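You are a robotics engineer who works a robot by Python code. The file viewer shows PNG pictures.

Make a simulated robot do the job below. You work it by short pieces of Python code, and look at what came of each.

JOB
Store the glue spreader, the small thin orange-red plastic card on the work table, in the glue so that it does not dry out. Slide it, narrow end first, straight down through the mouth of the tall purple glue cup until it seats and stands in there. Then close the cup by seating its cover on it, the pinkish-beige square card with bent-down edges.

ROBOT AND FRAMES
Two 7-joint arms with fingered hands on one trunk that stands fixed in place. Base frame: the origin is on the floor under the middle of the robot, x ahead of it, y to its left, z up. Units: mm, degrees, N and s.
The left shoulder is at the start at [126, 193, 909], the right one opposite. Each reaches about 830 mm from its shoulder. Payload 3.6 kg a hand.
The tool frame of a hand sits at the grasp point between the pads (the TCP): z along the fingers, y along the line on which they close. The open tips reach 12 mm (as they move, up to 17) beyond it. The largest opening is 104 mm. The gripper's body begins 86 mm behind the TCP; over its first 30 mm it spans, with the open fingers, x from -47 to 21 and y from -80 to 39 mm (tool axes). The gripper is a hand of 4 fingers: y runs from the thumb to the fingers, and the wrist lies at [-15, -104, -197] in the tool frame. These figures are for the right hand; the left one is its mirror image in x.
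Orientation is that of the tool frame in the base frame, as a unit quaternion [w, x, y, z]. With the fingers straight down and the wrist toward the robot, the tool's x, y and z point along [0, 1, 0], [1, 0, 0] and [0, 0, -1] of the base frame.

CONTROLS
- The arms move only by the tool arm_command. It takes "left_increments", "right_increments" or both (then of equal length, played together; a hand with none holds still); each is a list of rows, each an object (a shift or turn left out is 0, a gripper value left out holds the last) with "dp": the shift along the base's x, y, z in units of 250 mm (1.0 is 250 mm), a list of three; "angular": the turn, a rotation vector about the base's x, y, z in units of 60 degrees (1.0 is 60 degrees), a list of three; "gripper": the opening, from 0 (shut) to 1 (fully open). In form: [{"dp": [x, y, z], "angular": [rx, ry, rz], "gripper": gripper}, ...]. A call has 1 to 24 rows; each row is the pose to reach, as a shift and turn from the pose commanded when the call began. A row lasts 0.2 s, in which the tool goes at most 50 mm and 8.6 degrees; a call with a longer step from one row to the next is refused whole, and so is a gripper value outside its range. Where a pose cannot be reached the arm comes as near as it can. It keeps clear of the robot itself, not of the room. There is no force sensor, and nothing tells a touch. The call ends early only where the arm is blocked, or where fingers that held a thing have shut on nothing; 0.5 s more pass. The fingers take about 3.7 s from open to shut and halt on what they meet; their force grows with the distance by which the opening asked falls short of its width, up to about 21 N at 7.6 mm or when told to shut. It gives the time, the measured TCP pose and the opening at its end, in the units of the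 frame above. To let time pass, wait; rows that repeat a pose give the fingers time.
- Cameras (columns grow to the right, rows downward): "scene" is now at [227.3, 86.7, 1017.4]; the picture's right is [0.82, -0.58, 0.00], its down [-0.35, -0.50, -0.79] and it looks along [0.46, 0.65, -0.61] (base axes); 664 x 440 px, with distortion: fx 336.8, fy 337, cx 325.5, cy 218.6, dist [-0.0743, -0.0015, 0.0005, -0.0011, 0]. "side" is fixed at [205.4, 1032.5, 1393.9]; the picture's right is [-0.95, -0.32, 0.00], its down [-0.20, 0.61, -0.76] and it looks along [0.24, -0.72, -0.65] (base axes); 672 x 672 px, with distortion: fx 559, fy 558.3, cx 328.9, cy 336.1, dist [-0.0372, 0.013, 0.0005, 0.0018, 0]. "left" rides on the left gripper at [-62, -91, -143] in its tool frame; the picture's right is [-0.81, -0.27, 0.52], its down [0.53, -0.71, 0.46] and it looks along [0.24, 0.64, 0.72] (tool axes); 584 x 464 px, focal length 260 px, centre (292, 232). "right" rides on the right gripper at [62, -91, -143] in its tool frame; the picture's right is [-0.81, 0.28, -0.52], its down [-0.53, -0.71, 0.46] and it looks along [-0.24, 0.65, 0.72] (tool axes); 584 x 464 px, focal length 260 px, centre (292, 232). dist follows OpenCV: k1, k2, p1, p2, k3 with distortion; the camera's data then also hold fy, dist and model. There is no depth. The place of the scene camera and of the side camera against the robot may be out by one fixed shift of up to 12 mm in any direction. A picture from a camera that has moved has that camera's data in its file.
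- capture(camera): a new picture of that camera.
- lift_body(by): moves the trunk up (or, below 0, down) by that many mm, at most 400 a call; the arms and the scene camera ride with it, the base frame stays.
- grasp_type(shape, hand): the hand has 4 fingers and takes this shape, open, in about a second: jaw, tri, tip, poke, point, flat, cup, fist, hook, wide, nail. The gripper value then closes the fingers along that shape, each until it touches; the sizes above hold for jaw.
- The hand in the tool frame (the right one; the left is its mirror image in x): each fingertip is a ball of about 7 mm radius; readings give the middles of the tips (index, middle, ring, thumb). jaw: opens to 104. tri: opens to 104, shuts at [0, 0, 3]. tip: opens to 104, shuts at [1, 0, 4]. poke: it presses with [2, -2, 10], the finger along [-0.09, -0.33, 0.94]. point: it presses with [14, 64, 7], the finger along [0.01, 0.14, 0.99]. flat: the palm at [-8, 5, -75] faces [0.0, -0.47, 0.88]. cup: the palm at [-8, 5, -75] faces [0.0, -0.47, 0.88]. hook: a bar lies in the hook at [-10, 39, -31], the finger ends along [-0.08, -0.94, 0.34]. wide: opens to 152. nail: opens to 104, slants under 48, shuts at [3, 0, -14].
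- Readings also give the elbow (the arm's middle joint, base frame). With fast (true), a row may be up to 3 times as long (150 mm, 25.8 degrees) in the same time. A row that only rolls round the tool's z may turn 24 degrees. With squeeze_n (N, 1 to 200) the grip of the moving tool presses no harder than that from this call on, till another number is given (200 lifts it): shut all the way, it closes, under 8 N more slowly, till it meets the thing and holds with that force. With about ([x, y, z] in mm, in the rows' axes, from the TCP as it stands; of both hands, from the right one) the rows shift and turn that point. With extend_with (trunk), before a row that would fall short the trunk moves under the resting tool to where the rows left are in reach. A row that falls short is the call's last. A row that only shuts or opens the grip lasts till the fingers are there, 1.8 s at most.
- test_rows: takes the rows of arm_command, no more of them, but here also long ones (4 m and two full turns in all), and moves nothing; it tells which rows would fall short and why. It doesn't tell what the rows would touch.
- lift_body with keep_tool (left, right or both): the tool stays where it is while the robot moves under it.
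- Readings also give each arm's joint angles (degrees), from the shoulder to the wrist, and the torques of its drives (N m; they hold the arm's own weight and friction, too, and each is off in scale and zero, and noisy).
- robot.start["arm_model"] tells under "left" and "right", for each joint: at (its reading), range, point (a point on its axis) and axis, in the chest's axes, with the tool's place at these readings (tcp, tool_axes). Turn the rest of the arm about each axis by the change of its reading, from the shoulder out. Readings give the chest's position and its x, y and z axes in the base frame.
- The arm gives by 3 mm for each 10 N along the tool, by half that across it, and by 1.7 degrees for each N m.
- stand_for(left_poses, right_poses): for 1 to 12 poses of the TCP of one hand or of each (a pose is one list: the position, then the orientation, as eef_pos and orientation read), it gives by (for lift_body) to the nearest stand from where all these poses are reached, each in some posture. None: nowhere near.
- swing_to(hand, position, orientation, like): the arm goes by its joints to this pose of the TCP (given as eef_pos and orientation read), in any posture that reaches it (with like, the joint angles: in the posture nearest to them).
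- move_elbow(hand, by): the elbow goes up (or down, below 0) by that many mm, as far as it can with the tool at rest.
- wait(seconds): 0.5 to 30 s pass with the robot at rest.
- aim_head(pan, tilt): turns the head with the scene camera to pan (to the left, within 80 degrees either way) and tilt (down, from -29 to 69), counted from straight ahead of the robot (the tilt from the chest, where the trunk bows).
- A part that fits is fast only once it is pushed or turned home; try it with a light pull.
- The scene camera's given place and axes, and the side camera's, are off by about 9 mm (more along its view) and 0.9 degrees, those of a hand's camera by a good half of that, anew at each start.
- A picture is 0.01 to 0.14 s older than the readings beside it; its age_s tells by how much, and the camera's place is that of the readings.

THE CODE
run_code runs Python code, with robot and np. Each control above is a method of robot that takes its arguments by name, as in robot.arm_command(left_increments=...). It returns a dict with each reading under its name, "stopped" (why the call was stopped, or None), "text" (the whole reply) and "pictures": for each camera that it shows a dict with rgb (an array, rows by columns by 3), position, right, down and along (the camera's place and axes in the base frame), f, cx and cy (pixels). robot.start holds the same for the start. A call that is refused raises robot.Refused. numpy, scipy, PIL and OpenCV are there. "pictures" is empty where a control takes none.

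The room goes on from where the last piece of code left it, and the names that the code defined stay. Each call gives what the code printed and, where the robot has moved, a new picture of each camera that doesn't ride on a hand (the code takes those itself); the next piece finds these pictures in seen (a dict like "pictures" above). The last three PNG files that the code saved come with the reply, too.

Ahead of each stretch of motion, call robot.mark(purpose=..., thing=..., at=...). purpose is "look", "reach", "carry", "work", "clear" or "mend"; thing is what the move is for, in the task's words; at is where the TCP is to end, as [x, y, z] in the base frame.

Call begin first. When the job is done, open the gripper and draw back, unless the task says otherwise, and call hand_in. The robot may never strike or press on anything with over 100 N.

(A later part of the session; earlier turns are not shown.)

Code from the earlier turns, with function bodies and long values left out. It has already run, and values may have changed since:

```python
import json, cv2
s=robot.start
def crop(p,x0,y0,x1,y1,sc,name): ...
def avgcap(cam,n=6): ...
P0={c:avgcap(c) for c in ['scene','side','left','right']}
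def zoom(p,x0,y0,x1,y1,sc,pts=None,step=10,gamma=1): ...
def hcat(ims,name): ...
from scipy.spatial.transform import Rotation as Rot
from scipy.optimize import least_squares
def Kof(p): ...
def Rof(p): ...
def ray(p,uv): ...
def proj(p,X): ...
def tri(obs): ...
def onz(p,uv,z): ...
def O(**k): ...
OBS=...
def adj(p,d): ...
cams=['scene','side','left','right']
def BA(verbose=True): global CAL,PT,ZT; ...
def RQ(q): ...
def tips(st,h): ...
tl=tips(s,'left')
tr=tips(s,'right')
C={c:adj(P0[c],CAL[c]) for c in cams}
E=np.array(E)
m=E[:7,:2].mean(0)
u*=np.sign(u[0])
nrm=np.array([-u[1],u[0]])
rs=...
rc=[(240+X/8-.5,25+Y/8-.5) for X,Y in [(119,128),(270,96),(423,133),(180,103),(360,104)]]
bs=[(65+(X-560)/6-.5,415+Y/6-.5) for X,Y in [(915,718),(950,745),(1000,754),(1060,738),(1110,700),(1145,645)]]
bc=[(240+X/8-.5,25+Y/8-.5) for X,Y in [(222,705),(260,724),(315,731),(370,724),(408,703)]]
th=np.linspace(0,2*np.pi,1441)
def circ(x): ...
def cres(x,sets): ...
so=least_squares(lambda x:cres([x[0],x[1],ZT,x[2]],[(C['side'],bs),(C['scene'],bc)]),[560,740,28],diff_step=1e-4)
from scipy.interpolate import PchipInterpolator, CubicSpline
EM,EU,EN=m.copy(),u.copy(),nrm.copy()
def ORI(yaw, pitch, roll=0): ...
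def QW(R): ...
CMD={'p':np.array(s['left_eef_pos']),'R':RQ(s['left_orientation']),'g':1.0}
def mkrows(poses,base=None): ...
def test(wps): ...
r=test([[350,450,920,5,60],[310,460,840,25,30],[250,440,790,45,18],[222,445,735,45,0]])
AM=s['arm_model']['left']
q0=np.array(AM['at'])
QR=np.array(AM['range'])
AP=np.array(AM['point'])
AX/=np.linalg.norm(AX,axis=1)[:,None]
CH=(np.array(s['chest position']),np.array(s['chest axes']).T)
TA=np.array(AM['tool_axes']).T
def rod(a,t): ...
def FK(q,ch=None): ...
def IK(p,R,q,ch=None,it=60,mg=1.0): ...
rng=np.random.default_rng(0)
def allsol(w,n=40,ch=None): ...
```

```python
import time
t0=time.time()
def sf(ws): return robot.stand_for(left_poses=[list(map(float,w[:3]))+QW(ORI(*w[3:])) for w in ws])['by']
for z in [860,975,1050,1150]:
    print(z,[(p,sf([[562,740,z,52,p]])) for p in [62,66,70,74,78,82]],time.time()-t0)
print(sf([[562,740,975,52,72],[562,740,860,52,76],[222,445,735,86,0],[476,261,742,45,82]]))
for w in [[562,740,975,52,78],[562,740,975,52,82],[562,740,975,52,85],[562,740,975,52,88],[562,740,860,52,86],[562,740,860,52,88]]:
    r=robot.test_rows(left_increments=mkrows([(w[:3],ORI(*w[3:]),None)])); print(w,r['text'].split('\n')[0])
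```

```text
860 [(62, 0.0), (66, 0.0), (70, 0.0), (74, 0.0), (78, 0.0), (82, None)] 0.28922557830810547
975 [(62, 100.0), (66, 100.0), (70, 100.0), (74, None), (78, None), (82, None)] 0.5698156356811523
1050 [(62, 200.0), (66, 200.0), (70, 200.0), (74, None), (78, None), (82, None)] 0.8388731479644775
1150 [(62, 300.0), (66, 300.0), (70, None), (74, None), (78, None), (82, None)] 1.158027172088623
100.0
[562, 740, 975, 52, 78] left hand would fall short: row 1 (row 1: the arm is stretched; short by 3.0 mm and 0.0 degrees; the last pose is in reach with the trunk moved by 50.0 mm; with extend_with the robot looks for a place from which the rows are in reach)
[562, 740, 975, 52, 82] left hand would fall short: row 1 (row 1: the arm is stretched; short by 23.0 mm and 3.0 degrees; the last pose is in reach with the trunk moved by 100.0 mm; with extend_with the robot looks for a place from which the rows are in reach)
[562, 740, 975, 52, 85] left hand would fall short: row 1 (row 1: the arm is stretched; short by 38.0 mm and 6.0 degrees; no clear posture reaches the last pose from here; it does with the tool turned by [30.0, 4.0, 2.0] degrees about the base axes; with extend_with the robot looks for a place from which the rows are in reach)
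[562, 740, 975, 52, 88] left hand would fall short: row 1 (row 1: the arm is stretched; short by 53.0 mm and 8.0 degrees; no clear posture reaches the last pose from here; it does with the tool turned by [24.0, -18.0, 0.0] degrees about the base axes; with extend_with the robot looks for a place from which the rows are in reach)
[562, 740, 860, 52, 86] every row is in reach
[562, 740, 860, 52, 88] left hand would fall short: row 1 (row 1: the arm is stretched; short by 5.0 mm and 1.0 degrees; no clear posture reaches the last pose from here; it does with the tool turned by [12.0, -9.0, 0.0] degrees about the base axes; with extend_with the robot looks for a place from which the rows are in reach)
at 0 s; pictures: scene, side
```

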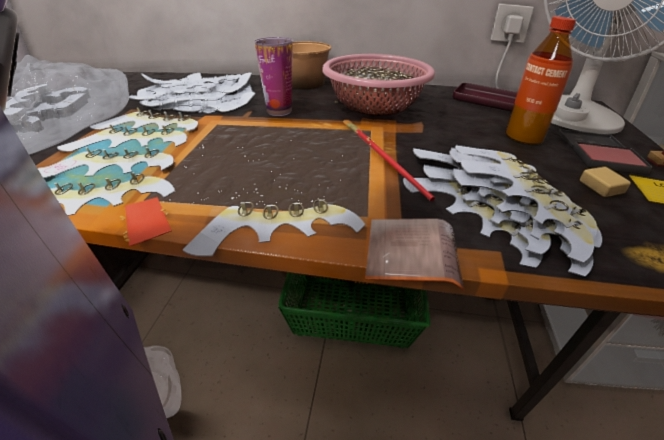

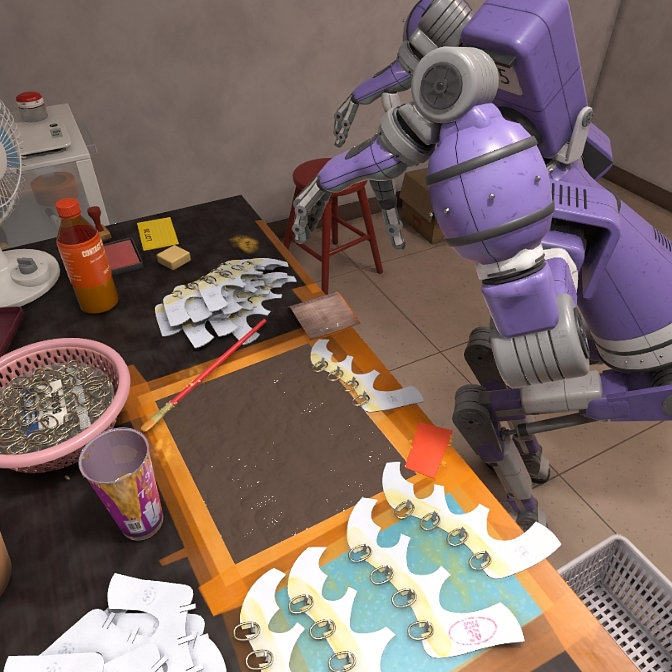

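```python
CH1=(np.array([98,0,1023.]),Rot.from_euler('y',33,degrees=True).as_matrix())
for w in [[222,445,735,86,-4],[222,445,735,65,-4],[222,445,735,45,-4],[190,500,705,20,50],[476,261,742,45,82]]: allsol(w,ch=CH1)
# cover profile: near (orange) edge and far edge in vertical planes
def onplane(p,uv,P,n):
    o,d=ray(p,uv); return o+d*((P-o)@n)/(d@n)
N3=np.r_[EN,0];U3=np.r_[EU,0]
def UN(X): X=np.array(X); return np.array([(X[:2]-EM)@EU,(X[:2]-EM)@EN,X[2]-ZT])
for X,Y in [(71,519),(150,520),(250,521),(400,525),(550,532),(650,539),(690,546),(730,568),(762,595)]:
    print('near',UN(onplane(C['scene'],(355+X/7-.5,205+Y/7-.5),PT['c2'],N3)))
for X,Y in [(115,100),(200,99),(300,98),(400,96),(500,95),(580,96),(630,107),(665,128),(683,155)]:
    print('far',UN(onplane(C['scene'],(355+X/7-.5,205+Y/7-.5),PT['c1'],N3)))
for x in [(236,1118),(340,1090),(450,1060),(560,1033),(650,1014),(690,1008),(728,1007)]:
    print('nearR',UN(onplane(C['right'],O(RA=x)['right'],PT['c2'],N3)))
for x in [(1085,516),(1040,460),(990,385),(950,315),(920,268),(902,265)]:
    print('farS',UN(onplane(C['side'],(280+(x[0]-840)/8-.5,275+x[1]/8-.5),PT['c1'],N3)))
for x in [(240,765),(700,835),(1200,905)]: print('under',UN(onplane(C['scene'],O(SB=x)['scene'],np.r_[EM,0],N3)))
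```

```text
[222, 445, 735, 86, -4]
   [  85.  -22.  146.  106.  130.  -88. -145.] el [331.  91. 809.] wr [194. 258. 617.]
   [   1.  -17.   27.  106. -140.  -79.  129.] el [-26. 116. 743.] wr [194. 257. 617.]
   [  -7.   21.   -6.  106. -113. -112.  106.] el [-49. 301. 768.] wr [194. 257. 617.]
   [  2. -19.  30. 106.  38.  77. -49.] el [-20. 107. 742.] wr [194. 257. 617.]
   [ -6.  22.  -7. 106.  68. 114. -75.] el [-47. 307. 769.] wr [194. 257. 617.]
[222, 445, 735, 65, -4]
   [  73.  -22.  141.  107.  124.  -92. -124.] el [288.  94. 771.] wr [128. 279. 617.]
   [ -16.    8.   10.  107. -126.  -89.  134.] el [-101.  240.  790.] wr [128. 280. 617.]
   [ -17.   24.   -4.  107. -115. -104.  125.] el [-86. 319. 808.] wr [128. 280. 617.]
   [ 73. -22. 141. 107. -56.  92.  56.] el [289.  94. 771.] wr [128. 280. 617.]
   [ -5. -20.  36. 107.  26.  68. -21.] el [-50. 102. 761.] wr [128. 280. 617.]
   [-15.   3.  13. 107.  50.  85. -43.] el [-99. 217. 785.] wr [128. 280. 617.]
   [-17.  30.  -9. 107.  68. 110. -58.] el [-74. 345. 814.] wr [128. 280. 617.]
[222, 445, 735, 45, -4]
   [  68.  -11.  144.  104.  116. -107. -103.] el [272. 149. 744.] wr [ 77. 322. 617.]
   [ -25.   35.   -6.  104. -116. -106.  141.] el [-87. 369. 850.] wr [ 77. 322. 617.]
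   [ -4. -20.  48. 104.   8.  66.  12.] el [-52. 107. 761.] wr [ 77. 322. 617.]
   [-16.  -6.  30. 104.  28.  72.  -7.] el [-103.  173.  788.] wr [ 77. 322. 617.]
   [-25.  23.   5. 104.  56.  94. -32.] el [-113.  316.  835.] wr [ 77. 322. 617.]
   [-23.  42. -13. 104.  68. 113. -42.] el [-66. 397. 857.] wr [ 77. 322. 617.]
[190, 500, 705, 20, 50]
   [ -7. -11.  81. 118. 106. -56. -70.] el [-81. 163. 769.] wr [-10. 443. 789.]
   [ 20.  -9. 104. 118.  89. -84. -66.] el [ 39. 169. 709.] wr [-10. 443. 789.]
   [-32.  -1.  59. 118. 138. -31. -93.] el [-163.  211.  869.] wr [ -9. 443. 789.]
   [  44.    1.  124.  118.   74. -112.  -70.] el [158. 223. 703.] wr [-10. 443. 789.]
   [ -41.    4.   53.  118.  161.  -25. -112.] el [-177.  239.  908.] wr [ -9. 443. 789.]
   [ -61.   24.   39.  118. -131.  -34. -171.] el [-165.  334. 1008.] wr [-10. 443. 789.]
   [  54.  105. -131.  118.  -82.  -98.  169.] el [  76.  500. 1060.] wr [ -9. 443. 789.]
   [-31.  -2.  61. 118. -45.  32.  90.] el [-160.  207.  862.] wr [-10. 443. 789.]
   [-46.   9.  49. 118.   1.  24.  50.] el [-181.  262.  935.] wr [-10. 443. 789.]
   [-62.  25.  38. 118.  53.  36.   6.] el [-160.  343. 1015.] wr [-10. 443. 789.]
   [169.  79. 103. 118. 107. 113.  -7.] el [ 140.  504. 1029.] wr [-10. 443. 789.]
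   [  1. 100. -87. 118. 105. 111.  -8.] el [ 131.  505. 1035.] wr [-10. 443. 789.]
   [-17. 101. -72. 118. 107. 114.  -7.] el [ 146.  504. 1026.] wr [ -9. 443. 789.]
   [  49.  104. -128.  118.   99.  100.  -10.] el [  83.  501. 1057.] wr [-10. 443. 789.]
   [  78.  114. -146.  118.   91.   85.  -12.] el [  19.  484. 1074.] wr [-10. 443. 789.]
   [ 110.  145. -146.  118.   66.   47.   -3.] el [-131.  384. 1045.] wr [-10. 443. 789.]
[476, 261, 742, 45, 82]
   [ 41. -22.   8. 137. -44. -93.   9.] el [183.  80. 728.] wr [373. 179. 923.]
   [  40.    6.   -6.  137.  -30. -111.   33.] el [184. 221. 708.] wr [373. 179. 923.]
   [  82.   59.  -66.  137.   25. -114.  106.] el [262. 446. 902.] wr [373. 179. 923.]
   [ -65.  119.   78.  137.   35. -105.  122.] el [290. 450. 981.] wr [373. 179. 923.]
   [ -52.  122.   62.  137.   39. -101.  128.] el [ 302.  444. 1017.] wr [373. 179. 923.]
   [-24. 140.  29. 137.  48. -82. 147.] el [ 336.  383. 1125.] wr [373. 179. 923.]
   [  41.  -21.    8.  137.  137.   93. -171.] el [183.  82. 727.] wr [373. 179. 923.]
   [  40.    3.   -5.  137.  149.  109. -150.] el [183. 207. 706.] wr [373. 179. 923.]
   [ 128.   58. -117.  137. -141.  101.  -52.] el [ 302.  444. 1016.] wr [373. 179. 923.]
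   [  83.   59.  -66.  137. -155.  114.  -74.] el [263. 446. 902.] wr [373. 179. 923.]
   [ -55.  121.   67.  137. -142.  102.  -54.] el [ 299.  446. 1007.] wr [373. 179. 923.]
   [ -28.  135.   34.  137. -134.   86.  -36.] el [ 330.  400. 1105.] wr [373. 179. 923.]
near [158.92 -17.74   0.65]
near [170.79 -17.74   2.63]
near [185.59 -17.74   5.14]
near [207.47 -17.74   8.24]
near [229.07 -17.74  10.58]
near [243.42 -17.74  11.6 ]
near [249.35 -17.74  11.1 ]
near [256.08 -17.74   7.38]
near [262.07 -17.74   2.32]
far [158.9   83.95   2.35]
far [174.35  83.95   4.67]
far [192.29  83.95   7.32]
far [209.94  83.95  10.16]
far [227.39  83.95  12.73]
far [241.28  83.95  14.37]
far [250.4   83.95  13.08]
far [257.47  83.95   9.19]
far [261.98  83.95   3.48]
nearR [158.61 -17.74   2.48]
nearR [177.6  -17.74   6.19]
nearR [198.98 -17.74  10.69]
nearR [221.79 -17.74  12.86]
nearR [241.96 -17.74  11.96]
nearR [251.6  -17.74   9.25]
nearR [261.59 -17.74   1.96]
farS [158.7   83.95   2.6 ]
farS [182.41  83.95   0.89]
farS [209.37  83.95   3.  ]
farS [231.26  83.95   7.95]
farS [248.22  83.95   9.97]
farS [259.6   83.95   2.94]
under [-211.29    0.    -21.83]
under [-73.14   0.   -23.34]
under [ 57.6    0.   -24.14]
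at 0 s; pictures: none, as the robot has not moved
```

```python
def YPR(Rm):
    B=ORI(0,0); e=(Rot.from_matrix(Rm)*B.inv()).as_euler('ZYX',degrees=True); return e
def tabdist(X):
    X=np.atleast_2d(X); n=(X[:,:2]-EM)@EN; dz=np.maximum(X[:,2]-ZT,ZT-60-X[:,2])
    return np.where((n>0)&(dz<0),np.maximum(-n,dz),np.hypot(np.minimum(n,0),np.maximum(dz,0)))
HS=np.array([[0,-60,2,9],[0,-52,-35,14],[0,-40,-80,28],[2,59,4,9],[-62,-91,-143,25],[15,-60,-138,40],[15,-104,-197,50]],float)
def spheres(q,ch):
    P,Rm,pts,axs=FK(q,ch); S=[np.r_[P+Rm@h[:3],h[3]] for h in HS]
    for t,r in [(0,60),(.3,60),(.55,72),(.75,65)]: S.append(np.r_[pts[3]+t*(pts[5]-pts[3]),r])
    return np.array(S),P,Rm,pts
def show(qs,ch=None):
    for q in qs:
        S,P,Rm,pts=spheres(q,ch); d=tabdist(S[:,:3])-S[:,3]
        print(q.round(),P.round(),YPR(Rm).round(),'el',pts[3].round(),'wr',pts[5].round(),'clr',d[:7].min().round(),d[7:].min().round())
def dragpose(tip,yaw,pitch): R=ORI(yaw,pitch); return np.array(tip)-R.apply([2,58.7,3.6]),R
for yaw,pitch in [(60,25),(45,25),(80,15)]:
    p,R=dragpose([215,497,775],yaw,pitch)
    for ch in (CH,CH1):
        qd,e=IK(p,R,[-25,20,15,135,65,75,-55],ch); print(yaw,pitch,e)
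        qs=[q0+(qd-q0)*t for t in np.linspace(0,1,9)]; show(qs,ch)
        if ch is CH:
            ps=[FK(q0+(qd-q0)*t) for t in np.linspace(0,1,21)[1:]]
            print(robot.test_rows(left_increments=mkrows([(a[0],Rot.from_matrix(a[1]),None) for a in ps]))['text'])
```

```text
60 25 15.169880564789331
[  46.   96.   58.  103.  101. -112.   20.] [ 381.  422. 1018.] [-90.  90. -90.] el [138. 500. 969.] wr [ 277.  437. 1215.] clr 271.0 178.0
[ 35.  85.  53. 108.  99. -90.  11.] [462. 405. 935.] [-45.  80. -35.] el [143. 505. 906.] wr [ 340.  462. 1114.] clr 183.0 115.0
[ 25.  75.  49. 113.  97. -67.   2.] [510. 383. 854.] [-44.  69. -28.] el [125. 499. 846.] wr [ 367.  471. 1002.] clr 91.0 61.0
[ 14.  64.  45. 118.  95. -45.  -7.] [526. 365. 785.] [-38.  57. -22.] el [ 87. 482. 796.] wr [359. 465. 894.] clr 11.0 37.0
[  3.  53.  40. 123.  93. -23. -16.] [516. 361. 733.] [-29.  46. -18.] el [ 34. 453. 763.] wr [320. 446. 802.] clr -28.0 -11.0
[ -7.  42.  36. 128.  91.  -1. -25.] [479. 376. 700.] [-14.  37. -16.] el [-27. 415. 751.] wr [262. 416. 733.] clr -44.0 -6.0
[-18.  32.  31. 133.  88.  22. -34.] [416. 408. 684.] [  5.  31. -13.] el [-87. 369. 762.] wr [194. 378. 694.] clr -46.0 68.0
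[-29.  21.  27. 138.  86.  44. -43.] [322. 448. 687.] [30. 27. -8.] el [-138.  316.  794.] wr [128. 336. 681.] clr -5.0 144.0
[-39.  10.  22. 143.  84.  66. -52.] [200. 476. 714.] [59. 22. -0.] el [-173.  258.  842.] wr [ 72. 294. 692.] clr 23.0 212.0
every row is in reach
left fingertips at the last pose, as now bent (base frame): [[219.0, 494.0, 767.0], [205.0, 504.0, 768.0], [189.0, 510.0, 770.0], [190.0, 458.0, 659.0]]
60 25 0.028146435691000782
[  46.   96.   58.  103.  101. -112.   20.] [ 348.  422. 1161.] [-0. 80. -0.] el [ 117.  500. 1072.] wr [ 212.  437. 1338.] clr 407.0 283.0
[ 36.  86.  52. 106.  99. -89.  11.] [ 447.  413. 1094.] [-25.  72. -16.] el [ 133.  505. 1013.] wr [ 296.  469. 1249.] clr 332.0 222.0
[ 25.  76.  46. 109.  96. -66.   2.] [ 515.  402. 1016.] [-32.  61. -17.] el [127. 500. 952.] wr [ 348.  485. 1139.] clr 245.0 164.0
[ 15.  65.  41. 112.  94. -44.  -7.] [549. 394. 937.] [-30.  50. -16.] el [101. 484. 897.] wr [ 362.  484. 1022.] clr 157.0 120.0
[  5.  55.  35. 116.  91. -21. -16.] [548. 397. 864.] [-22.  40. -15.] el [ 58. 458. 855.] wr [341. 467. 912.] clr 76.0 81.0
[ -6.  45.  29. 119.  89.   2. -25.] [513. 412. 801.] [ -9.  33. -14.] el [  3. 422. 830.] wr [292. 436. 820.] clr 9.0 28.0
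[-16.  34.  24. 122.  86.  25. -34.] [443. 436. 752.] [  9.  29. -13.] el [-57. 378. 827.] wr [223. 393. 755.] clr -36.0 46.0
[-26.  24.  18. 125.  84.  48. -43.] [337. 461. 724.] [32. 27. -8.] el [-112.  328.  844.] wr [149. 341. 719.] clr -35.0 125.0
[-36.  14.  12. 128.  82.  71. -52.] [203. 472. 723.] [60. 25.  0.] el [-158.  273.  879.] wr [ 78. 286. 712.] clr 24.0 209.0
45 25 0.04966482612897855
[  46.   96.   58.  103.  101. -112.   20.] [ 381.  422. 1018.] [-90.  90. -90.] el [138. 500. 969.] wr [ 277.  437. 1215.] clr 271.0 178.0
[ 33.  87.  54. 108.  99. -89.  13.] [466. 405. 932.] [-52.  81. -44.] el [144. 505. 912.] wr [ 346.  458. 1114.] clr 182.0 121.0
[ 20.  77.  50. 112.  96. -67.   7.] [513. 385. 844.] [-50.  71. -37.] el [125. 502. 859.] wr [ 376.  468. 1000.] clr 85.0 73.0
[  8.  68.  46. 117.  93. -44.  -0.] [525. 370. 765.] [-44.  61. -33.] el [ 86. 489. 818.] wr [365. 465. 890.] clr -3.0 49.0
[ -5.  58.  42. 122.  91. -21.  -7.] [506. 368. 705.] [-35.  51. -28.] el [ 31. 468. 795.] wr [320. 452. 796.] clr -44.0 -3.0
[-18.  49.  38. 126.  88.   1. -13.] [461. 382. 667.] [-21.  44. -24.] el [-30. 439. 796.] wr [252. 430. 730.] clr -55.0 -10.0
[-31.  39.  34. 131.  86.  24. -20.] [392. 411. 655.] [ -2.  38. -19.] el [-88. 403. 821.] wr [172. 400. 695.] clr -32.0 63.0
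[-44.  30.  30. 136.  83.  47. -27.] [302. 447. 672.] [ 20.  33. -10.] el [-135.  361.  868.] wr [ 94. 365. 691.] clr -24.0 138.0
[-56.  21.  26. 140.  81.  69. -33.] [197. 476. 723.] [45. 25.  0.] el [-162.  314.  929.] wr [ 28. 329. 712.] clr 26.0 207.0
left hand would fall short: row 17, 18, 19, 20 (row 17: the arm would meet the robot's body; short by 21.0 mm and 4.0 degrees; another posture of the arm reaches the last pose; with extend_with the robot looks for a place from which the rows are in reach)
left fingertips at the last pose, as now bent (base frame): [[220.0, 491.0, 775.0], [209.0, 504.0, 776.0], [195.0, 513.0, 778.0], [181.0, 459.0, 670.0]]
45 25 0.12053413450209642
[  46.   96.   58.  103.  101. -112.   20.] [ 348.  422. 1161.] [-0. 80. -0.] el [ 117.  500. 1072.] wr [ 212.  437. 1338.] clr 407.0 283.0
[ 34.  87.  52. 106.  98. -89.  13.] [ 451.  417. 1094.] [-27.  73. -20.] el [ 132.  505. 1019.] wr [ 301.  468. 1252.] clr 334.0 228.0
[ 23.  78.  47. 108.  95. -66.   6.] [ 520.  411. 1011.] [-33.  64. -23.] el [126. 502. 965.] wr [ 354.  486. 1142.] clr 243.0 175.0
[ 11.  69.  41. 110.  91. -44.  -0.] [552. 410. 923.] [-31.  54. -23.] el [100. 490. 916.] wr [ 369.  490. 1023.] clr 147.0 135.0
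[ -0.  60.  36. 113.  88. -21.  -7.] [546. 416. 839.] [-24.  46. -21.] el [ 56. 470. 879.] wr [344. 480. 910.] clr 57.0 91.0
[-12.  50.  31. 115.  85.   2. -13.] [503. 429. 769.] [-12.  40. -19.] el [  1. 443. 862.] wr [286. 457. 815.] clr -18.0 30.0
[-23.  41.  25. 118.  81.  25. -20.] [427. 448. 722.] [  3.  35. -15.] el [-59. 408. 865.] wr [206. 422. 749.] clr -41.0 37.0
[-35.  32.  20. 120.  78.  48. -27.] [321. 467. 704.] [23. 31. -9.] el [-115.  367.  889.] wr [116. 379. 715.] clr -19.0 116.0
[-46.  23.  14. 122.  75.  70. -33.] [197. 476. 723.] [45. 25.  0.] el [-160.  321.  932.] wr [ 28. 329. 712.] clr 26.0 206.0
80 15 0.009798645156457342
[  46.   96.   58.  103.  101. -112.   20.] [ 381.  422. 1018.] [-90.  90. -90.] el [138. 500. 969.] wr [ 277.  437. 1215.] clr 271.0 178.0
[ 38.  85.  53. 108.  99. -89.   7.] [465. 409. 949.] [-29.  78. -16.] el [143. 505. 902.] wr [ 331.  466. 1119.] clr 192.0 112.0
[ 31.  73.  48. 113.  96. -65.  -5.] [521. 390. 887.] [-28.  63.  -7.] el [131. 497. 837.] wr [ 359.  476. 1015.] clr 116.0 53.0
[ 23.  62.  42. 117.  94. -42. -17.] [549. 375. 838.] [-23.  47.  -2.] el [102. 476. 779.] wr [360. 468. 912.] clr 54.0 29.0
[ 16.  50.  37. 122.  92. -18. -30.] [550. 377. 804.] [-13.  32.   1.] el [ 62. 443. 733.] wr [337. 445. 821.] clr 10.0 -19.0
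[  8.  39.  32. 127.  89.   5. -42.] [520. 398. 779.] [ 2. 20.  1.] el [ 13. 399. 703.] wr [299. 408. 749.] clr -34.0 -26.0
[  1.  27.  27. 132.  87.  29. -55.] [455. 435. 758.] [23. 13. -1.] el [-38. 346. 691.] wr [251. 363. 700.] clr -43.0 42.0
[ -7.  16.  22. 137.  85.  52. -67.] [351. 470. 736.] [49. 12. -3.] el [-84. 287. 697.] wr [203. 315. 674.] clr -35.0 112.0
[-15.   4.  17. 141.  82.  76. -79.] [214. 478. 719.] [80. 15. -0.] el [-121.  223.  719.] wr [161. 267. 669.] clr 6.0 177.0
every row is in reach
left fingertips at the last pose, as now bent (base frame): [[223.0, 495.0, 775.0], [206.0, 499.0, 776.0], [189.0, 498.0, 778.0], [212.0, 465.0, 662.0]]
80 15 0.03649609171412843
[  46.   96.   58.  103.  101. -112.   20.] [ 348.  422. 1161.] [-0. 80. -0.] el [ 117.  500. 1072.] wr [ 212.  437. 1338.] clr 407.0 283.0
[ 38.  85.  52. 105.  98. -88.   9.] [ 449.  422. 1109.] [-22.  68. -12.] el [ 133.  505. 1008.] wr [ 287.  479. 1252.] clr 343.0 217.0
[ 31.  73.  46. 107.  95. -64.  -2.] [ 523.  423. 1049.] [-24.  54. -10.] el [132. 498. 942.] wr [ 337.  502. 1146.] clr 270.0 153.0
[ 23.  62.  40. 109.  92. -40. -12.] [565. 432. 985.] [-19.  40.  -8.] el [113. 477. 880.] wr [ 359.  503. 1032.] clr 196.0 102.0
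[ 15.  50.  35. 111.  88. -15. -23.] [572. 449. 920.] [-9. 28. -7.] el [ 80. 444. 828.] wr [352. 485. 920.] clr 124.0 72.0
[  7.  39.  29. 113.  85.   9. -34.] [540. 473. 855.] [ 7. 20. -7.] el [ 37. 400. 791.] wr [320. 448. 822.] clr 40.0 16.0
[ -0.  28.  23. 115.  82.  33. -45.] [467. 495. 795.] [27. 15. -7.] el [-12. 347. 771.] wr [272. 397. 746.] clr -31.0 11.0
[ -8.  16.  17. 117.  79.  57. -55.] [354. 502. 747.] [52. 15. -5.] el [-60. 288. 770.] wr [216. 334. 694.] clr -41.0 90.0
[-16.   5.  11. 119.  76.  81. -66.] [214. 478. 719.] [80. 15.  0.] el [-100.  224.  786.] wr [161. 267. 669.] clr 6.0 173.0
at 0 s; pictures: scene, side
```

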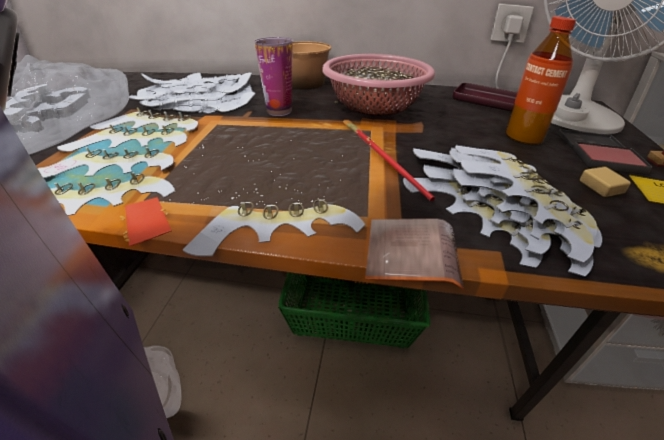

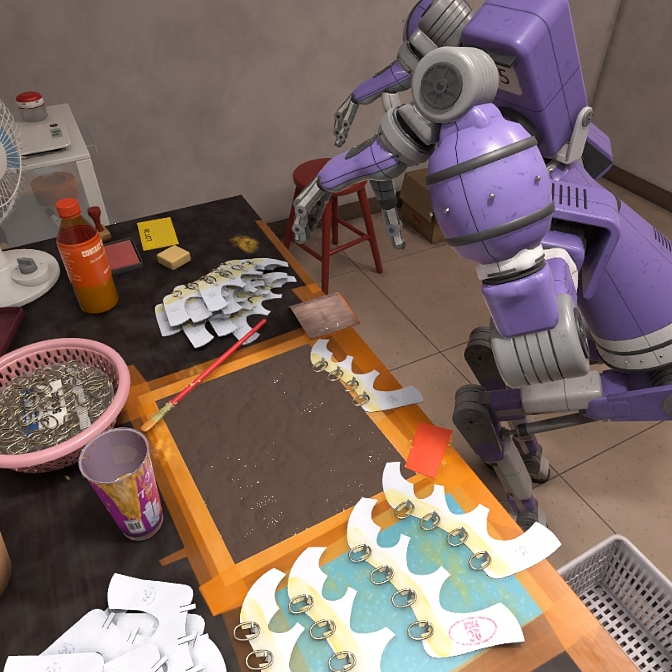

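```python
robot.mark(purpose='reach',thing='glue spreader',at=[205,480,720])
r=robot.lift_body(by=100,keep_tool='left'); print(r['text'])
r=robot.grasp_type(shape='tri',hand='left'); print(r['text'])
ST=r
```

```text
time: 2.1
left_eef_pos: [381.2, 421.0, 1017.0]
left_orientation: [0.0, 0.707, 0.707, -0.001]
left_finger_gap: 103.8
left_shape: jaw
left_fingertips: [[-6.7, 58.4, 3.1], [10.7, 58.9, 4.0], [28.1, 60.1, 0.6], [0.3, -59.3, 1.6]]
left_joint angles: [39.1, 79.3, 51.2, 117.4, 89.4, -108.1, 19.9]
left_joint torques: [5.68, 12.29, 4.66, -1.66, -0.04, 0.83, -0.16]
left_elbow: [119.5, 501.3, 979.0]
right_eef_pos: [442.6, 87.7, 1098.0]
right_orientation: [0.001, 0.707, 0.707, 0.0]
right_finger_gap: 103.8
right_shape: jaw
right_fingertips: [[6.4, 57.6, 4.2], [-11.7, 59.1, 3.8], [-28.9, 59.6, 0.7], [0.0, -59.1, 1.5]]
right_joint angles: [158.1, 5.4, -68.9, 93.5, -95.1, 110.7, -94.0]
right_joint torques: [13.18, 2.57, 6.16, -2.85, -0.55, 0.1, -0.03]
right_elbow: [360.9, -195.7, 1184.7]
trunk travel left (down, up): [-244.0, 292.0]
chest position: [81.5, 0.1, 1027.8]
chest axes: [[0.7977, 0.0, -0.6031], [0.0, 1.0, 0.0], [0.6031, 0.0, 0.7977]]
head pan, tilt: [54.7, 37.6]
time: 3.0
left_eef_pos: [382.1, 423.3, 1016.6]
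left_orientation: [0.001, 0.707, 0.707, 0.0]
left_finger_gap: 102.1
left_shape: tri
left_fingertips: [[-8.4, 58.0, 3.6], [8.9, 58.7, 4.2], [24.4, -6.7, -49.4], [0.3, -59.3, 1.6]]
left_joint angles: [39.2, 79.4, 51.3, 117.3, 89.4, -108.1, 20.0]
left_joint torques: [6.23, 12.73, 4.68, -1.96, -0.14, 0.98, -0.18]
left_elbow: [119.5, 501.3, 979.0]
right_eef_pos: [441.7, 88.3, 1097.9]
right_orientation: [0.001, 0.706, 0.708, 0.0]
right_finger_gap: 103.8
right_shape: jaw
right_fingertips: [[6.4, 57.6, 4.2], [-11.7, 59.1, 3.8], [-28.9, 59.6, 0.7], [0.0, -59.1, 1.5]]
right_joint angles: [158.2, 5.3, -68.9, 93.4, -95.0, 110.8, -94.0]
right_joint torques: [13.0, 2.31, 5.95, -2.52, -0.68, 0.04, 0.03]
right_elbow: [360.3, -196.6, 1188.1]
trunk travel left (down, up): [-244.0, 292.0]
chest position: [81.4, 0.1, 1027.7]
chest axes: [[0.7977, 0.0, -0.603], [0.0, 1.0, 0.0], [0.603, 0.0, 0.7977]]
head pan, tilt: [54.7, 37.6]
at 3 s; pictures: scene, side
```

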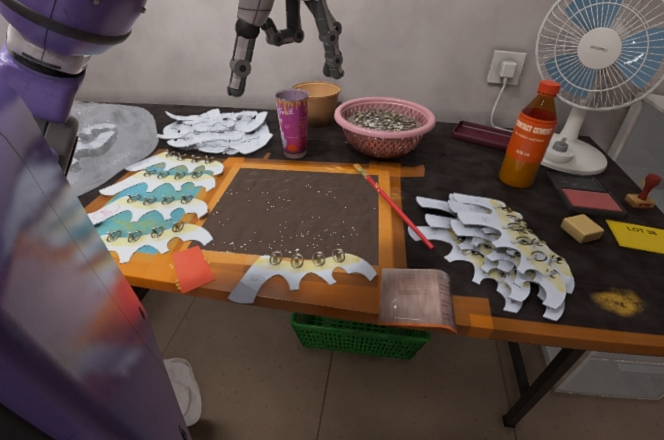

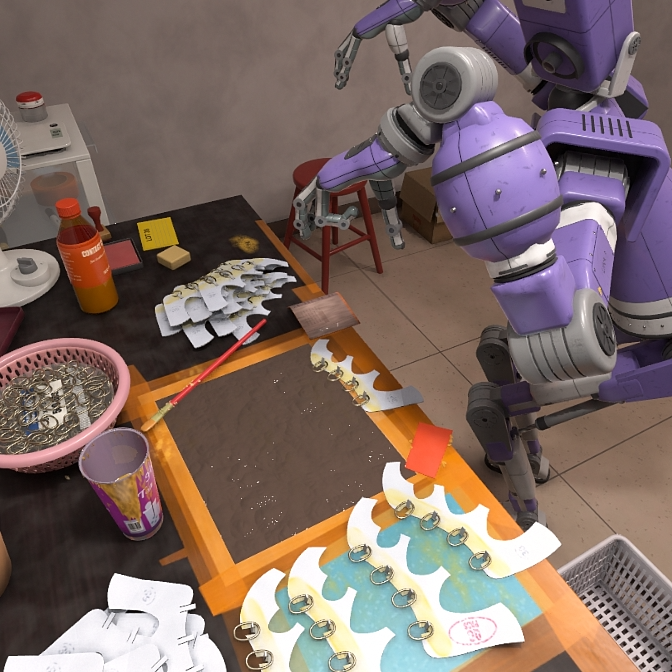

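```python
def upd(r):
    global ST,CH,QN
    ST=r; CH=(np.array(r['chest position']),np.array(r['chest axes']).T); QN=np.array(r['left_joint angles'])
upd(r)
CMD={'p':np.array([381.3,422.2,1016.8]),'R':ORI(0,90),'g':1.0}
P1={c:avgcap(c,3) for c in cams}
C1={c:adj(P1[c],CAL[c]) for c in cams}
hcat([zoom(C1['scene'],215,0,360,110,6,pts=proj(C1['scene'],tips(ST,'left'))),zoom(C1['side'],280,120,420,260,6,pts=proj(C1['side'],tips(ST,'left')))],'a.png')
zoom(C1['scene'],150,80,664,340,3,step=20,pts=proj(C1['scene'],list(PT.values()))).save('b.png')
def plan(qa,pe,Re,qe,N=12,clr=40,clre=15,wt=0.05):
    qe,e=IK(pe,Re,qe); ts=np.linspace(0,1,N+1)[1:]
    x0=np.array([qa+(qe-qa)*t for t in ts]); Pa=FK(qa)[0]
    def f(x):
        Q=np.vstack([qa,x.reshape(-1,7)]); r=list((np.diff(Q,axis=0)*0.15).ravel())+list((np.diff(Q,2,axis=0)*0.6).ravel()); Ps=[Pa]
        for i,q in enumerate(Q[1:]):
            S,P,Rm,pts=spheres(q,None); d=tabdist(S[:,:3])-S[:,3]; Ps.append(P)
            c=np.r_[np.full(7,clre if i==N-1 else clr),np.full(4,clr+20)]
            r+=list(np.maximum(c-d,0)*0.5); r+=list(np.maximum(q-(QR[:,1]-8),0))+list(np.maximum(QR[:,0]+12-q,0)); r.append(max(16-q[1],0))
        r+=list((np.diff(Ps,axis=0)*wt).ravel())
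        r+=list((P-pe)*3)+list(600*cv2.Rodrigues(Re.as_matrix()@Rm.T)[0].ravel()); return np.array(r)
    so=least_squares(f,x0.ravel(),max_nfev=25); return np.vstack([qa,so.x.reshape(-1,7)])
p,R=dragpose([222,498,785],65,35)
t0=time.time();Q=plan(QN,p,R,[-35,16,15,130,75,65,-55],clre=25);show(Q);print(time.time()-t0)
ps=[FK(q) for q in Q[1:]]
print(robot.test_rows(left_increments=mkrows([(a[0],Rot.from_matrix(a[1]),None) for a in ps]))['text'])
```

```text
[  39.   79.   51.  117.   89. -108.   20.] [ 381.  423. 1016.] [-81.  90. -81.] el [117. 504. 981.] wr [ 277.  438. 1213.] clr 270.0 193.0
[ 28.  70.  56. 121.  85. -89.  11.] [429. 418. 983.] [-16.  76. -10.] el [100. 493. 928.] wr [ 283.  456. 1149.] clr 225.0 146.0
[ 17.  60.  59. 124.  81. -70.   2.] [455. 425. 957.] [-10.  63.  -2.] el [ 66. 475. 884.] wr [ 275.  467. 1084.] clr 186.0 123.0
[  7.  51.  61. 127.  77. -51.  -6.] [459. 442. 935.] [-1. 51.  6.] el [ 20. 451. 856.] wr [ 256.  470. 1024.] clr 154.0 136.0
[ -4.  43.  61. 130.  73. -32. -15.] [446. 459. 917.] [ 8. 40. 13.] el [-30. 424. 847.] wr [229. 466. 970.] clr 129.0 131.0
[-13.  36.  59. 132.  71. -13. -23.] [419. 474. 903.] [17. 31. 19.] el [-77. 396. 853.] wr [197. 457. 925.] clr 112.0 128.0
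[-22.  30.  56. 134.  69.   5. -31.] [382. 485. 893.] [25. 23. 23.] el [-117.  369.  870.] wr [162. 443. 887.] clr 99.0 127.0
[-30.  25.  51. 135.  69.  22. -39.] [339. 492. 885.] [32. 16. 25.] el [-147.  344.  892.] wr [128. 426. 855.] clr 85.0 140.0
[-36.  21.  45. 136.  70.  38. -47.] [293. 498. 877.] [41. 11. 24.] el [-169.  323.  913.] wr [ 97. 403. 828.] clr 81.0 161.0
[-40.  18.  37. 136.  73.  51. -54.] [247. 502. 864.] [50. 10. 21.] el [-181.  305.  927.] wr [ 73. 374. 807.] clr 67.0 185.0
[-41.  16.  28. 137.  80.  62. -61.] [207. 501. 836.] [60. 13. 16.] el [-187.  292.  929.] wr [ 61. 338. 788.] clr 37.0 207.0
[-39.  15.  17. 138.  90.  70. -66.] [178. 485. 769.] [67. 26. 11.] el [-186.  284.  917.] wr [ 61. 294. 766.] clr 35.0 225.0
[-31.  19.  11. 140. 100.  75. -71.] [208. 464. 739.] [65. 35. -0.] el [-164.  298.  879.] wr [101. 269. 766.] clr 33.0 209.0
4.70781946182251
every row is in reach
left fingertips at the last pose, as now bent (base frame): [[230.0, 493.0, 785.0], [215.0, 502.0, 785.0], [166.0, 433.0, 762.0], [194.0, 435.0, 689.0]]
at 3 s; pictures: scene, side, a.png, b.png
```

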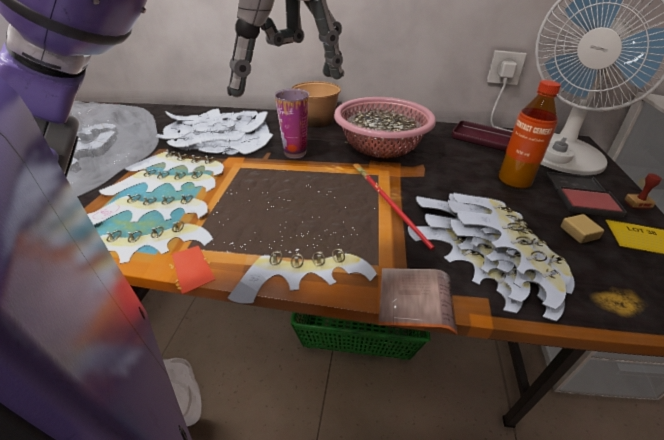

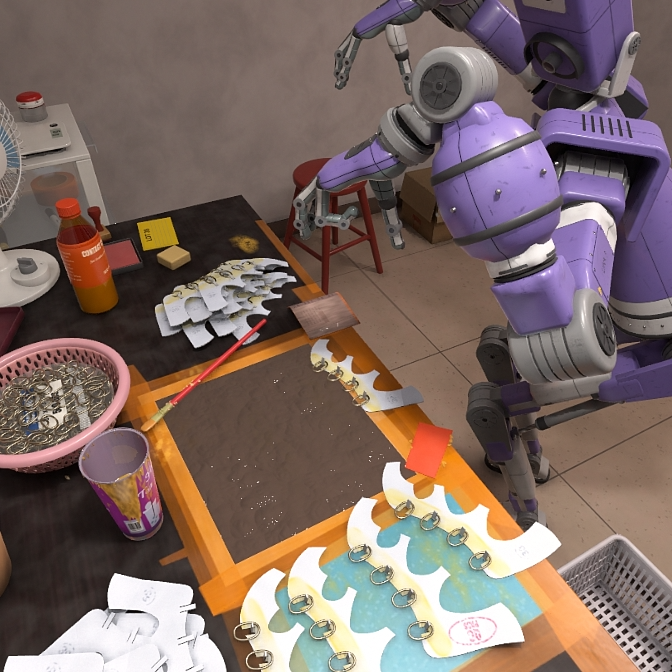

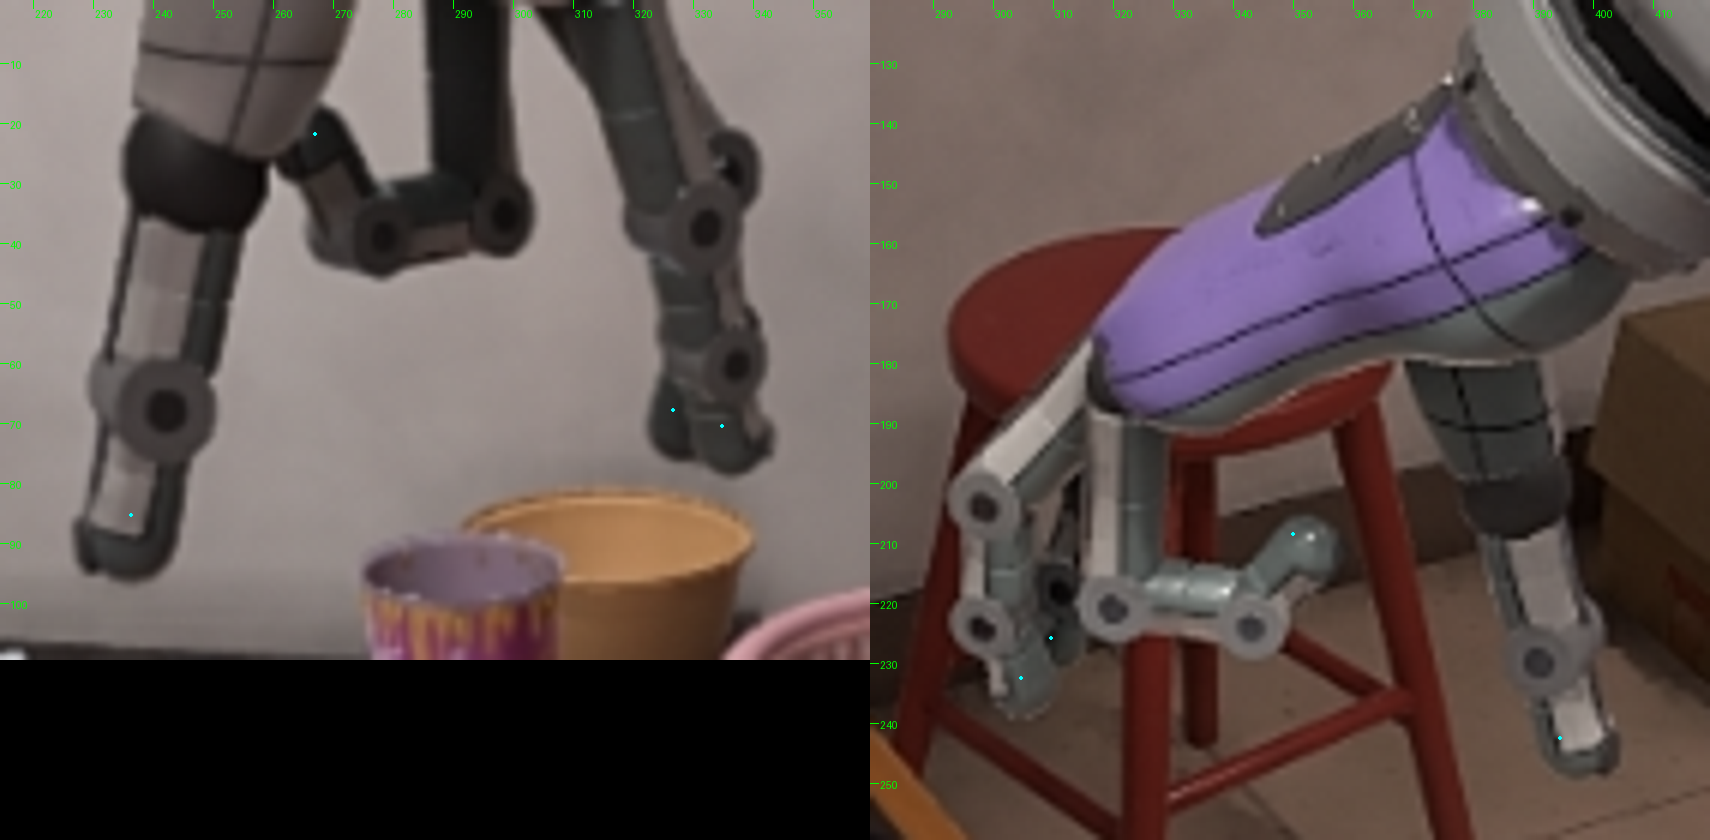

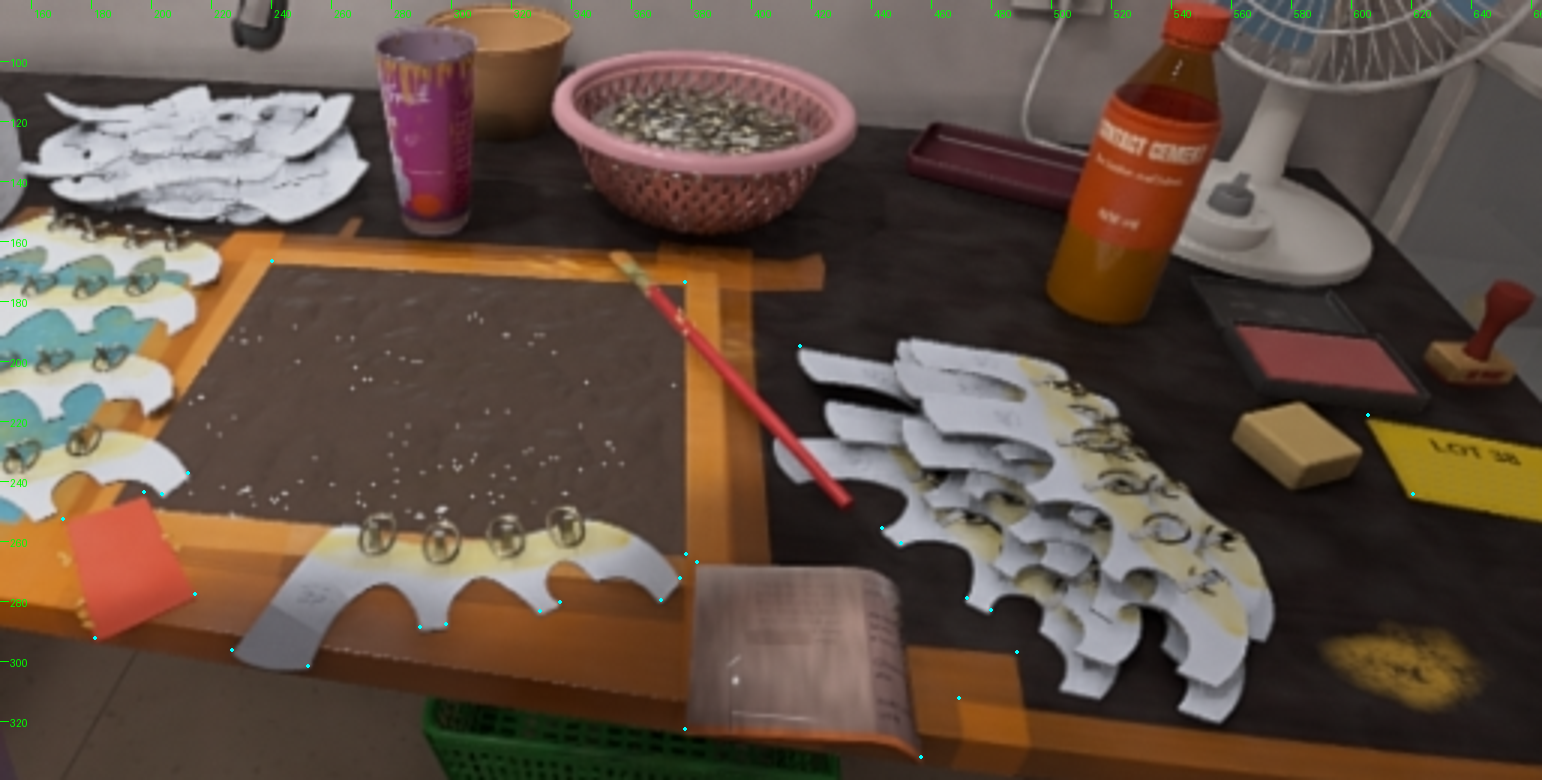

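```python
def resample(keys,vmax=42,wmax=7.6,n=None,ease=True,base=None):
    b=base or CMD; keys=[(b['p'],b['R'],b['g'])]+[(np.array(k[0],float),k[1],k[2]) for k in keys]
    gs=[];
    for k in keys: gs.append(k[2] if k[2] is not None else gs[-1])
    d=[max(np.linalg.norm(c[0]-a[0])/vmax,np.degrees((c[1]*a[1].inv()).magnitude())/wmax,1e-3) for a,c in zip(keys,keys[1:])]
    T=np.r_[0,np.cumsum(d)]; fp=PchipInterpolator(T,[k[0] for k in keys]); qs=[keys[0][1].as_quat()]
    for k in keys[1:]: q=k[1].as_quat(); qs.append(q*np.sign(q@qs[-1]))
    fq=PchipInterpolator(T,qs); N=n or max(1,int(np.ceil(T[-1])))
    while True:
        w=np.ones(N)
        if ease and N>=3: w[0]=w[-1]=.55
        ts=np.cumsum(w)/w.sum()*T[-1]
        out=[(fp(t),Rot.from_quat(fq(t)),float(np.interp(t,T,gs))) for t in ts]; al=[keys[0]]+out
        if all(np.linalg.norm(c[0]-a[0])<min(49,vmax*1.12) and np.degrees((c[1]*a[1].inv()).magnitude())<min(8.45,wmax*1.12) for a,c in zip(al,al[1:])): return out
        N+=1
def brief(r):
    print('t',r['time'],'stopped',r['stopped'],'pos',r['left_eef_pos'],'cmd',CMD['p'].round(1),'ypr',YPR(RQ(r['left_orientation']).as_matrix()),'gap',r['left_finger_gap'])
    print(' tips',r['left_fingertips'],'\n q',r['left_joint angles'],'el',r['left_elbow'],'tq',r['left_joint torques'],'chest',r['chest position'])
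def run(poses,**kw):
    for i in range(0,len(poses),24):
        ch=poses[i:i+24]; r=robot.arm_command(left_increments=mkrows(ch),**kw)
        CMD.update(p=np.array(ch[-1][0],float),R=ch[-1][1],g=ch[-1][2] if ch[-1][2] is not None else CMD['g']); upd(r); brief(r)
        if r['stopped']: print(r['text']); break
    return r
def trows(poses):
    if len(poses)>24: poses=[poses[i] for i in np.unique(np.linspace(0,len(poses)-1,24).round().astype(int))]
    t=robot.test_rows(left_increments=mkrows([(a[0],a[1],None) for a in poses]))['text']; print(t.split('\n')[0]); return t.startswith('every')
def plan(qa,pe,Re,qe,N=12,clr=40,clre=15,wt=0.05,wr=.3,clrs=None):
    qe,e=IK(pe,Re,qe); ts=np.linspace(0,1,N+1)[1:]
    x0=np.array([qa+(qe-qa)*t for t in ts]); Pa,Ra=FK(qa)[:2]; nh=len(HS)
    def f(x):
        Q=np.vstack([qa,x.reshape(-1,7)]); r=list((np.diff(Q,axis=0)*0.15).ravel())+list((np.diff(Q,2,axis=0)*0.6).ravel()); Ps=[Pa]; Rp=Ra
        for i,q in enumerate(Q[1:]):
            S,P,Rm,pts=spheres(q,None); d=tabdist(S[:,:3])-S[:,3]; Ps.append(P)
            c=np.r_[np.full(nh,clre if i==N-1 else (clrs if (i==0 and clrs) else clr)),np.full(4,clr+20)]
            r+=list(np.maximum(c-d,0)*0.5); r+=list(np.maximum(q-(QR[:,1]-8),0))+list(np.maximum(QR[:,0]+12-q,0)); r.append(max(16-q[1],0))
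            r+=list(wr*np.degrees(cv2.Rodrigues(Rm@Rp.T)[0].ravel())); Rp=Rm
        r+=list((np.diff(Ps,axis=0)*wt).ravel())
        r+=list((P-pe)*3)+list(600*cv2.Rodrigues(Re.as_matrix()@Rm.T)[0].ravel()); return np.array(r)
    so=least_squares(f,x0.ravel(),max_nfev=30); return np.vstack([qa,so.x.reshape(-1,7)])
HS=np.array([[0,-52,3,9],[0,-48,-35,14],[0,-40,-80,28],[0,50,6,9],[26,5,-34,7],[-62,-91,-143,25],[15,-60,-138,40],[15,-104,-197,50]],float)
def show(qs,ch=None):
    for q in qs:
        S,P,Rm,pts=spheres(q,ch); d=tabdist(S[:,:3])-S[:,3]
        print(q.round(),P.round(),YPR(Rm).round(),'el',pts[3].round(),'wr',pts[5].round(),'clr',d[:-4].min().round(),d[-4:].min().round())
FT=np.array([0.3,50,6.])
def dragpose(tip,yaw,pitch,roll=0): R=ORI(yaw,pitch,roll); return np.array(tip)-R.apply(FT),R
p,R=dragpose([216,487,772],68,31)
Q=plan(QN,p,R,[-35,16,15,130,75,65,-55],clr=30,clre=20,wt=.1);show(Q)
ps=[FK(q) for q in Q[1:]]; keys=[(a[0],Rot.from_matrix(a[1]),1-0.16*min(1,(i+1)/6)) for i,a in enumerate(ps)]; keys[-1]=(p,R,.84)
path=resample(keys);print(len(path)); trows(path)
print([round(float((tabdist(a[0]+a[1].apply(HS[:,:3]))-HS[:,3]).min())) for a in path])
for yw in (66,76,86):
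    trows(keys+[dragpose([232,508,743],70,35),dragpose([224,494,743],50,35),([195,425,737],ORI(yw,0)),([210,455,735],ORI(yw,-6))])
```

```text
[  39.   79.   51.  117.   89. -108.   20.] [ 381.  423. 1016.] [-81.  90. -81.] el [117. 504. 981.] wr [ 277.  438. 1213.] clr 268.0 193.0
[ 27.  69.  61. 122.  84. -97.  14.] [402. 429. 984.] [-10.  80.  -8.] el [ 96. 494. 928.] wr [ 266.  454. 1160.] clr 230.0 147.0
[ 15.  59.  68. 127.  80. -84.   7.] [408. 442. 955.] [-4. 70. -3.] el [ 57. 475. 885.] wr [ 244.  464. 1105.] clr 192.0 128.0
[  4.  49.  72. 131.  77. -69.   1.] [403. 457. 928.] [ 2. 62.  2.] el [  6. 448. 858.] wr [ 218.  468. 1054.] clr 159.0 147.0
[ -6.  40.  73. 134.  75. -52.  -5.] [391. 470. 905.] [ 8. 54.  6.] el [-48. 416. 850.] wr [ 191.  467. 1006.] clr 131.0 160.0
[-16.  32.  71. 136.  74. -33. -11.] [373. 481. 885.] [14. 47.  9.] el [-96. 383. 858.] wr [163. 461. 961.] clr 106.0 162.0
[-24.  26.  65. 136.  74. -14. -17.] [351. 489. 868.] [19. 40. 10.] el [-133.  352.  875.] wr [136. 451. 918.] clr 85.0 156.0
[-31.  21.  58. 136.  74.   4. -24.] [324. 493. 853.] [24. 33. 11.] el [-159.  327.  896.] wr [110. 434. 877.] clr 66.0 159.0
[-36.  18.  48. 136.  75.  23. -32.] [295. 493. 841.] [31. 27. 11.] el [-175.  309.  912.] wr [ 88. 408. 840.] clr 52.0 170.0
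[-39.  16.  38. 137.  77.  40. -41.] [264. 488. 831.] [39. 21.  9.] el [-183.  297.  921.] wr [ 73. 373. 809.] clr 40.0 187.0
[-39.  16.  27. 138.  80.  55. -50.] [235. 480. 818.] [48. 19.  5.] el [-184.  290.  918.] wr [ 70. 332. 786.] clr 26.0 204.0
[-36.  15.  15. 137.  86.  68. -60.] [204. 466. 766.] [59. 26.  2.] el [-180.  282.  900.] wr [ 73. 284. 759.] clr 24.0 221.0
[-27.  17.   7. 136.  94.  79. -70.] [205. 458. 732.] [68. 31. -0.] el [-157.  289.  859.] wr [107. 257. 744.] clr 30.0 208.0
16
left hand would fall short: row 12 (row 12: the arm would meet the robot's body; short by 10.0 mm and 4.0 degrees; another posture of the arm reaches the last pose; with extend_with the robot looks for a place from which the rows are in reach)
[254, 223, 192, 163, 135, 111, 90, 72, 58, 48, 39, 30, 13, 24, 29, 30]
left hand would fall short: row 10 (row 10: the arm would meet the robot's body; short by 16.0 mm and 6.0 degrees; another posture of the arm reaches the last pose; with extend_with the robot looks for a place from which the rows are in reach)
left hand would fall short: row 10 (row 10: the arm would meet the robot's body; short by 16.0 mm and 6.0 degrees; another posture of the arm reaches the last pose; with extend_with the robot looks for a place from which the rows are in reach)
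left hand would fall short: row 10 (row 10: the arm would meet the robot's body; short by 16.0 mm and 6.0 degrees; another posture of the arm reaches the last pose; with extend_with the robot looks for a place from which the rows are in reach)
at 3 s; pictures: scene, side
```

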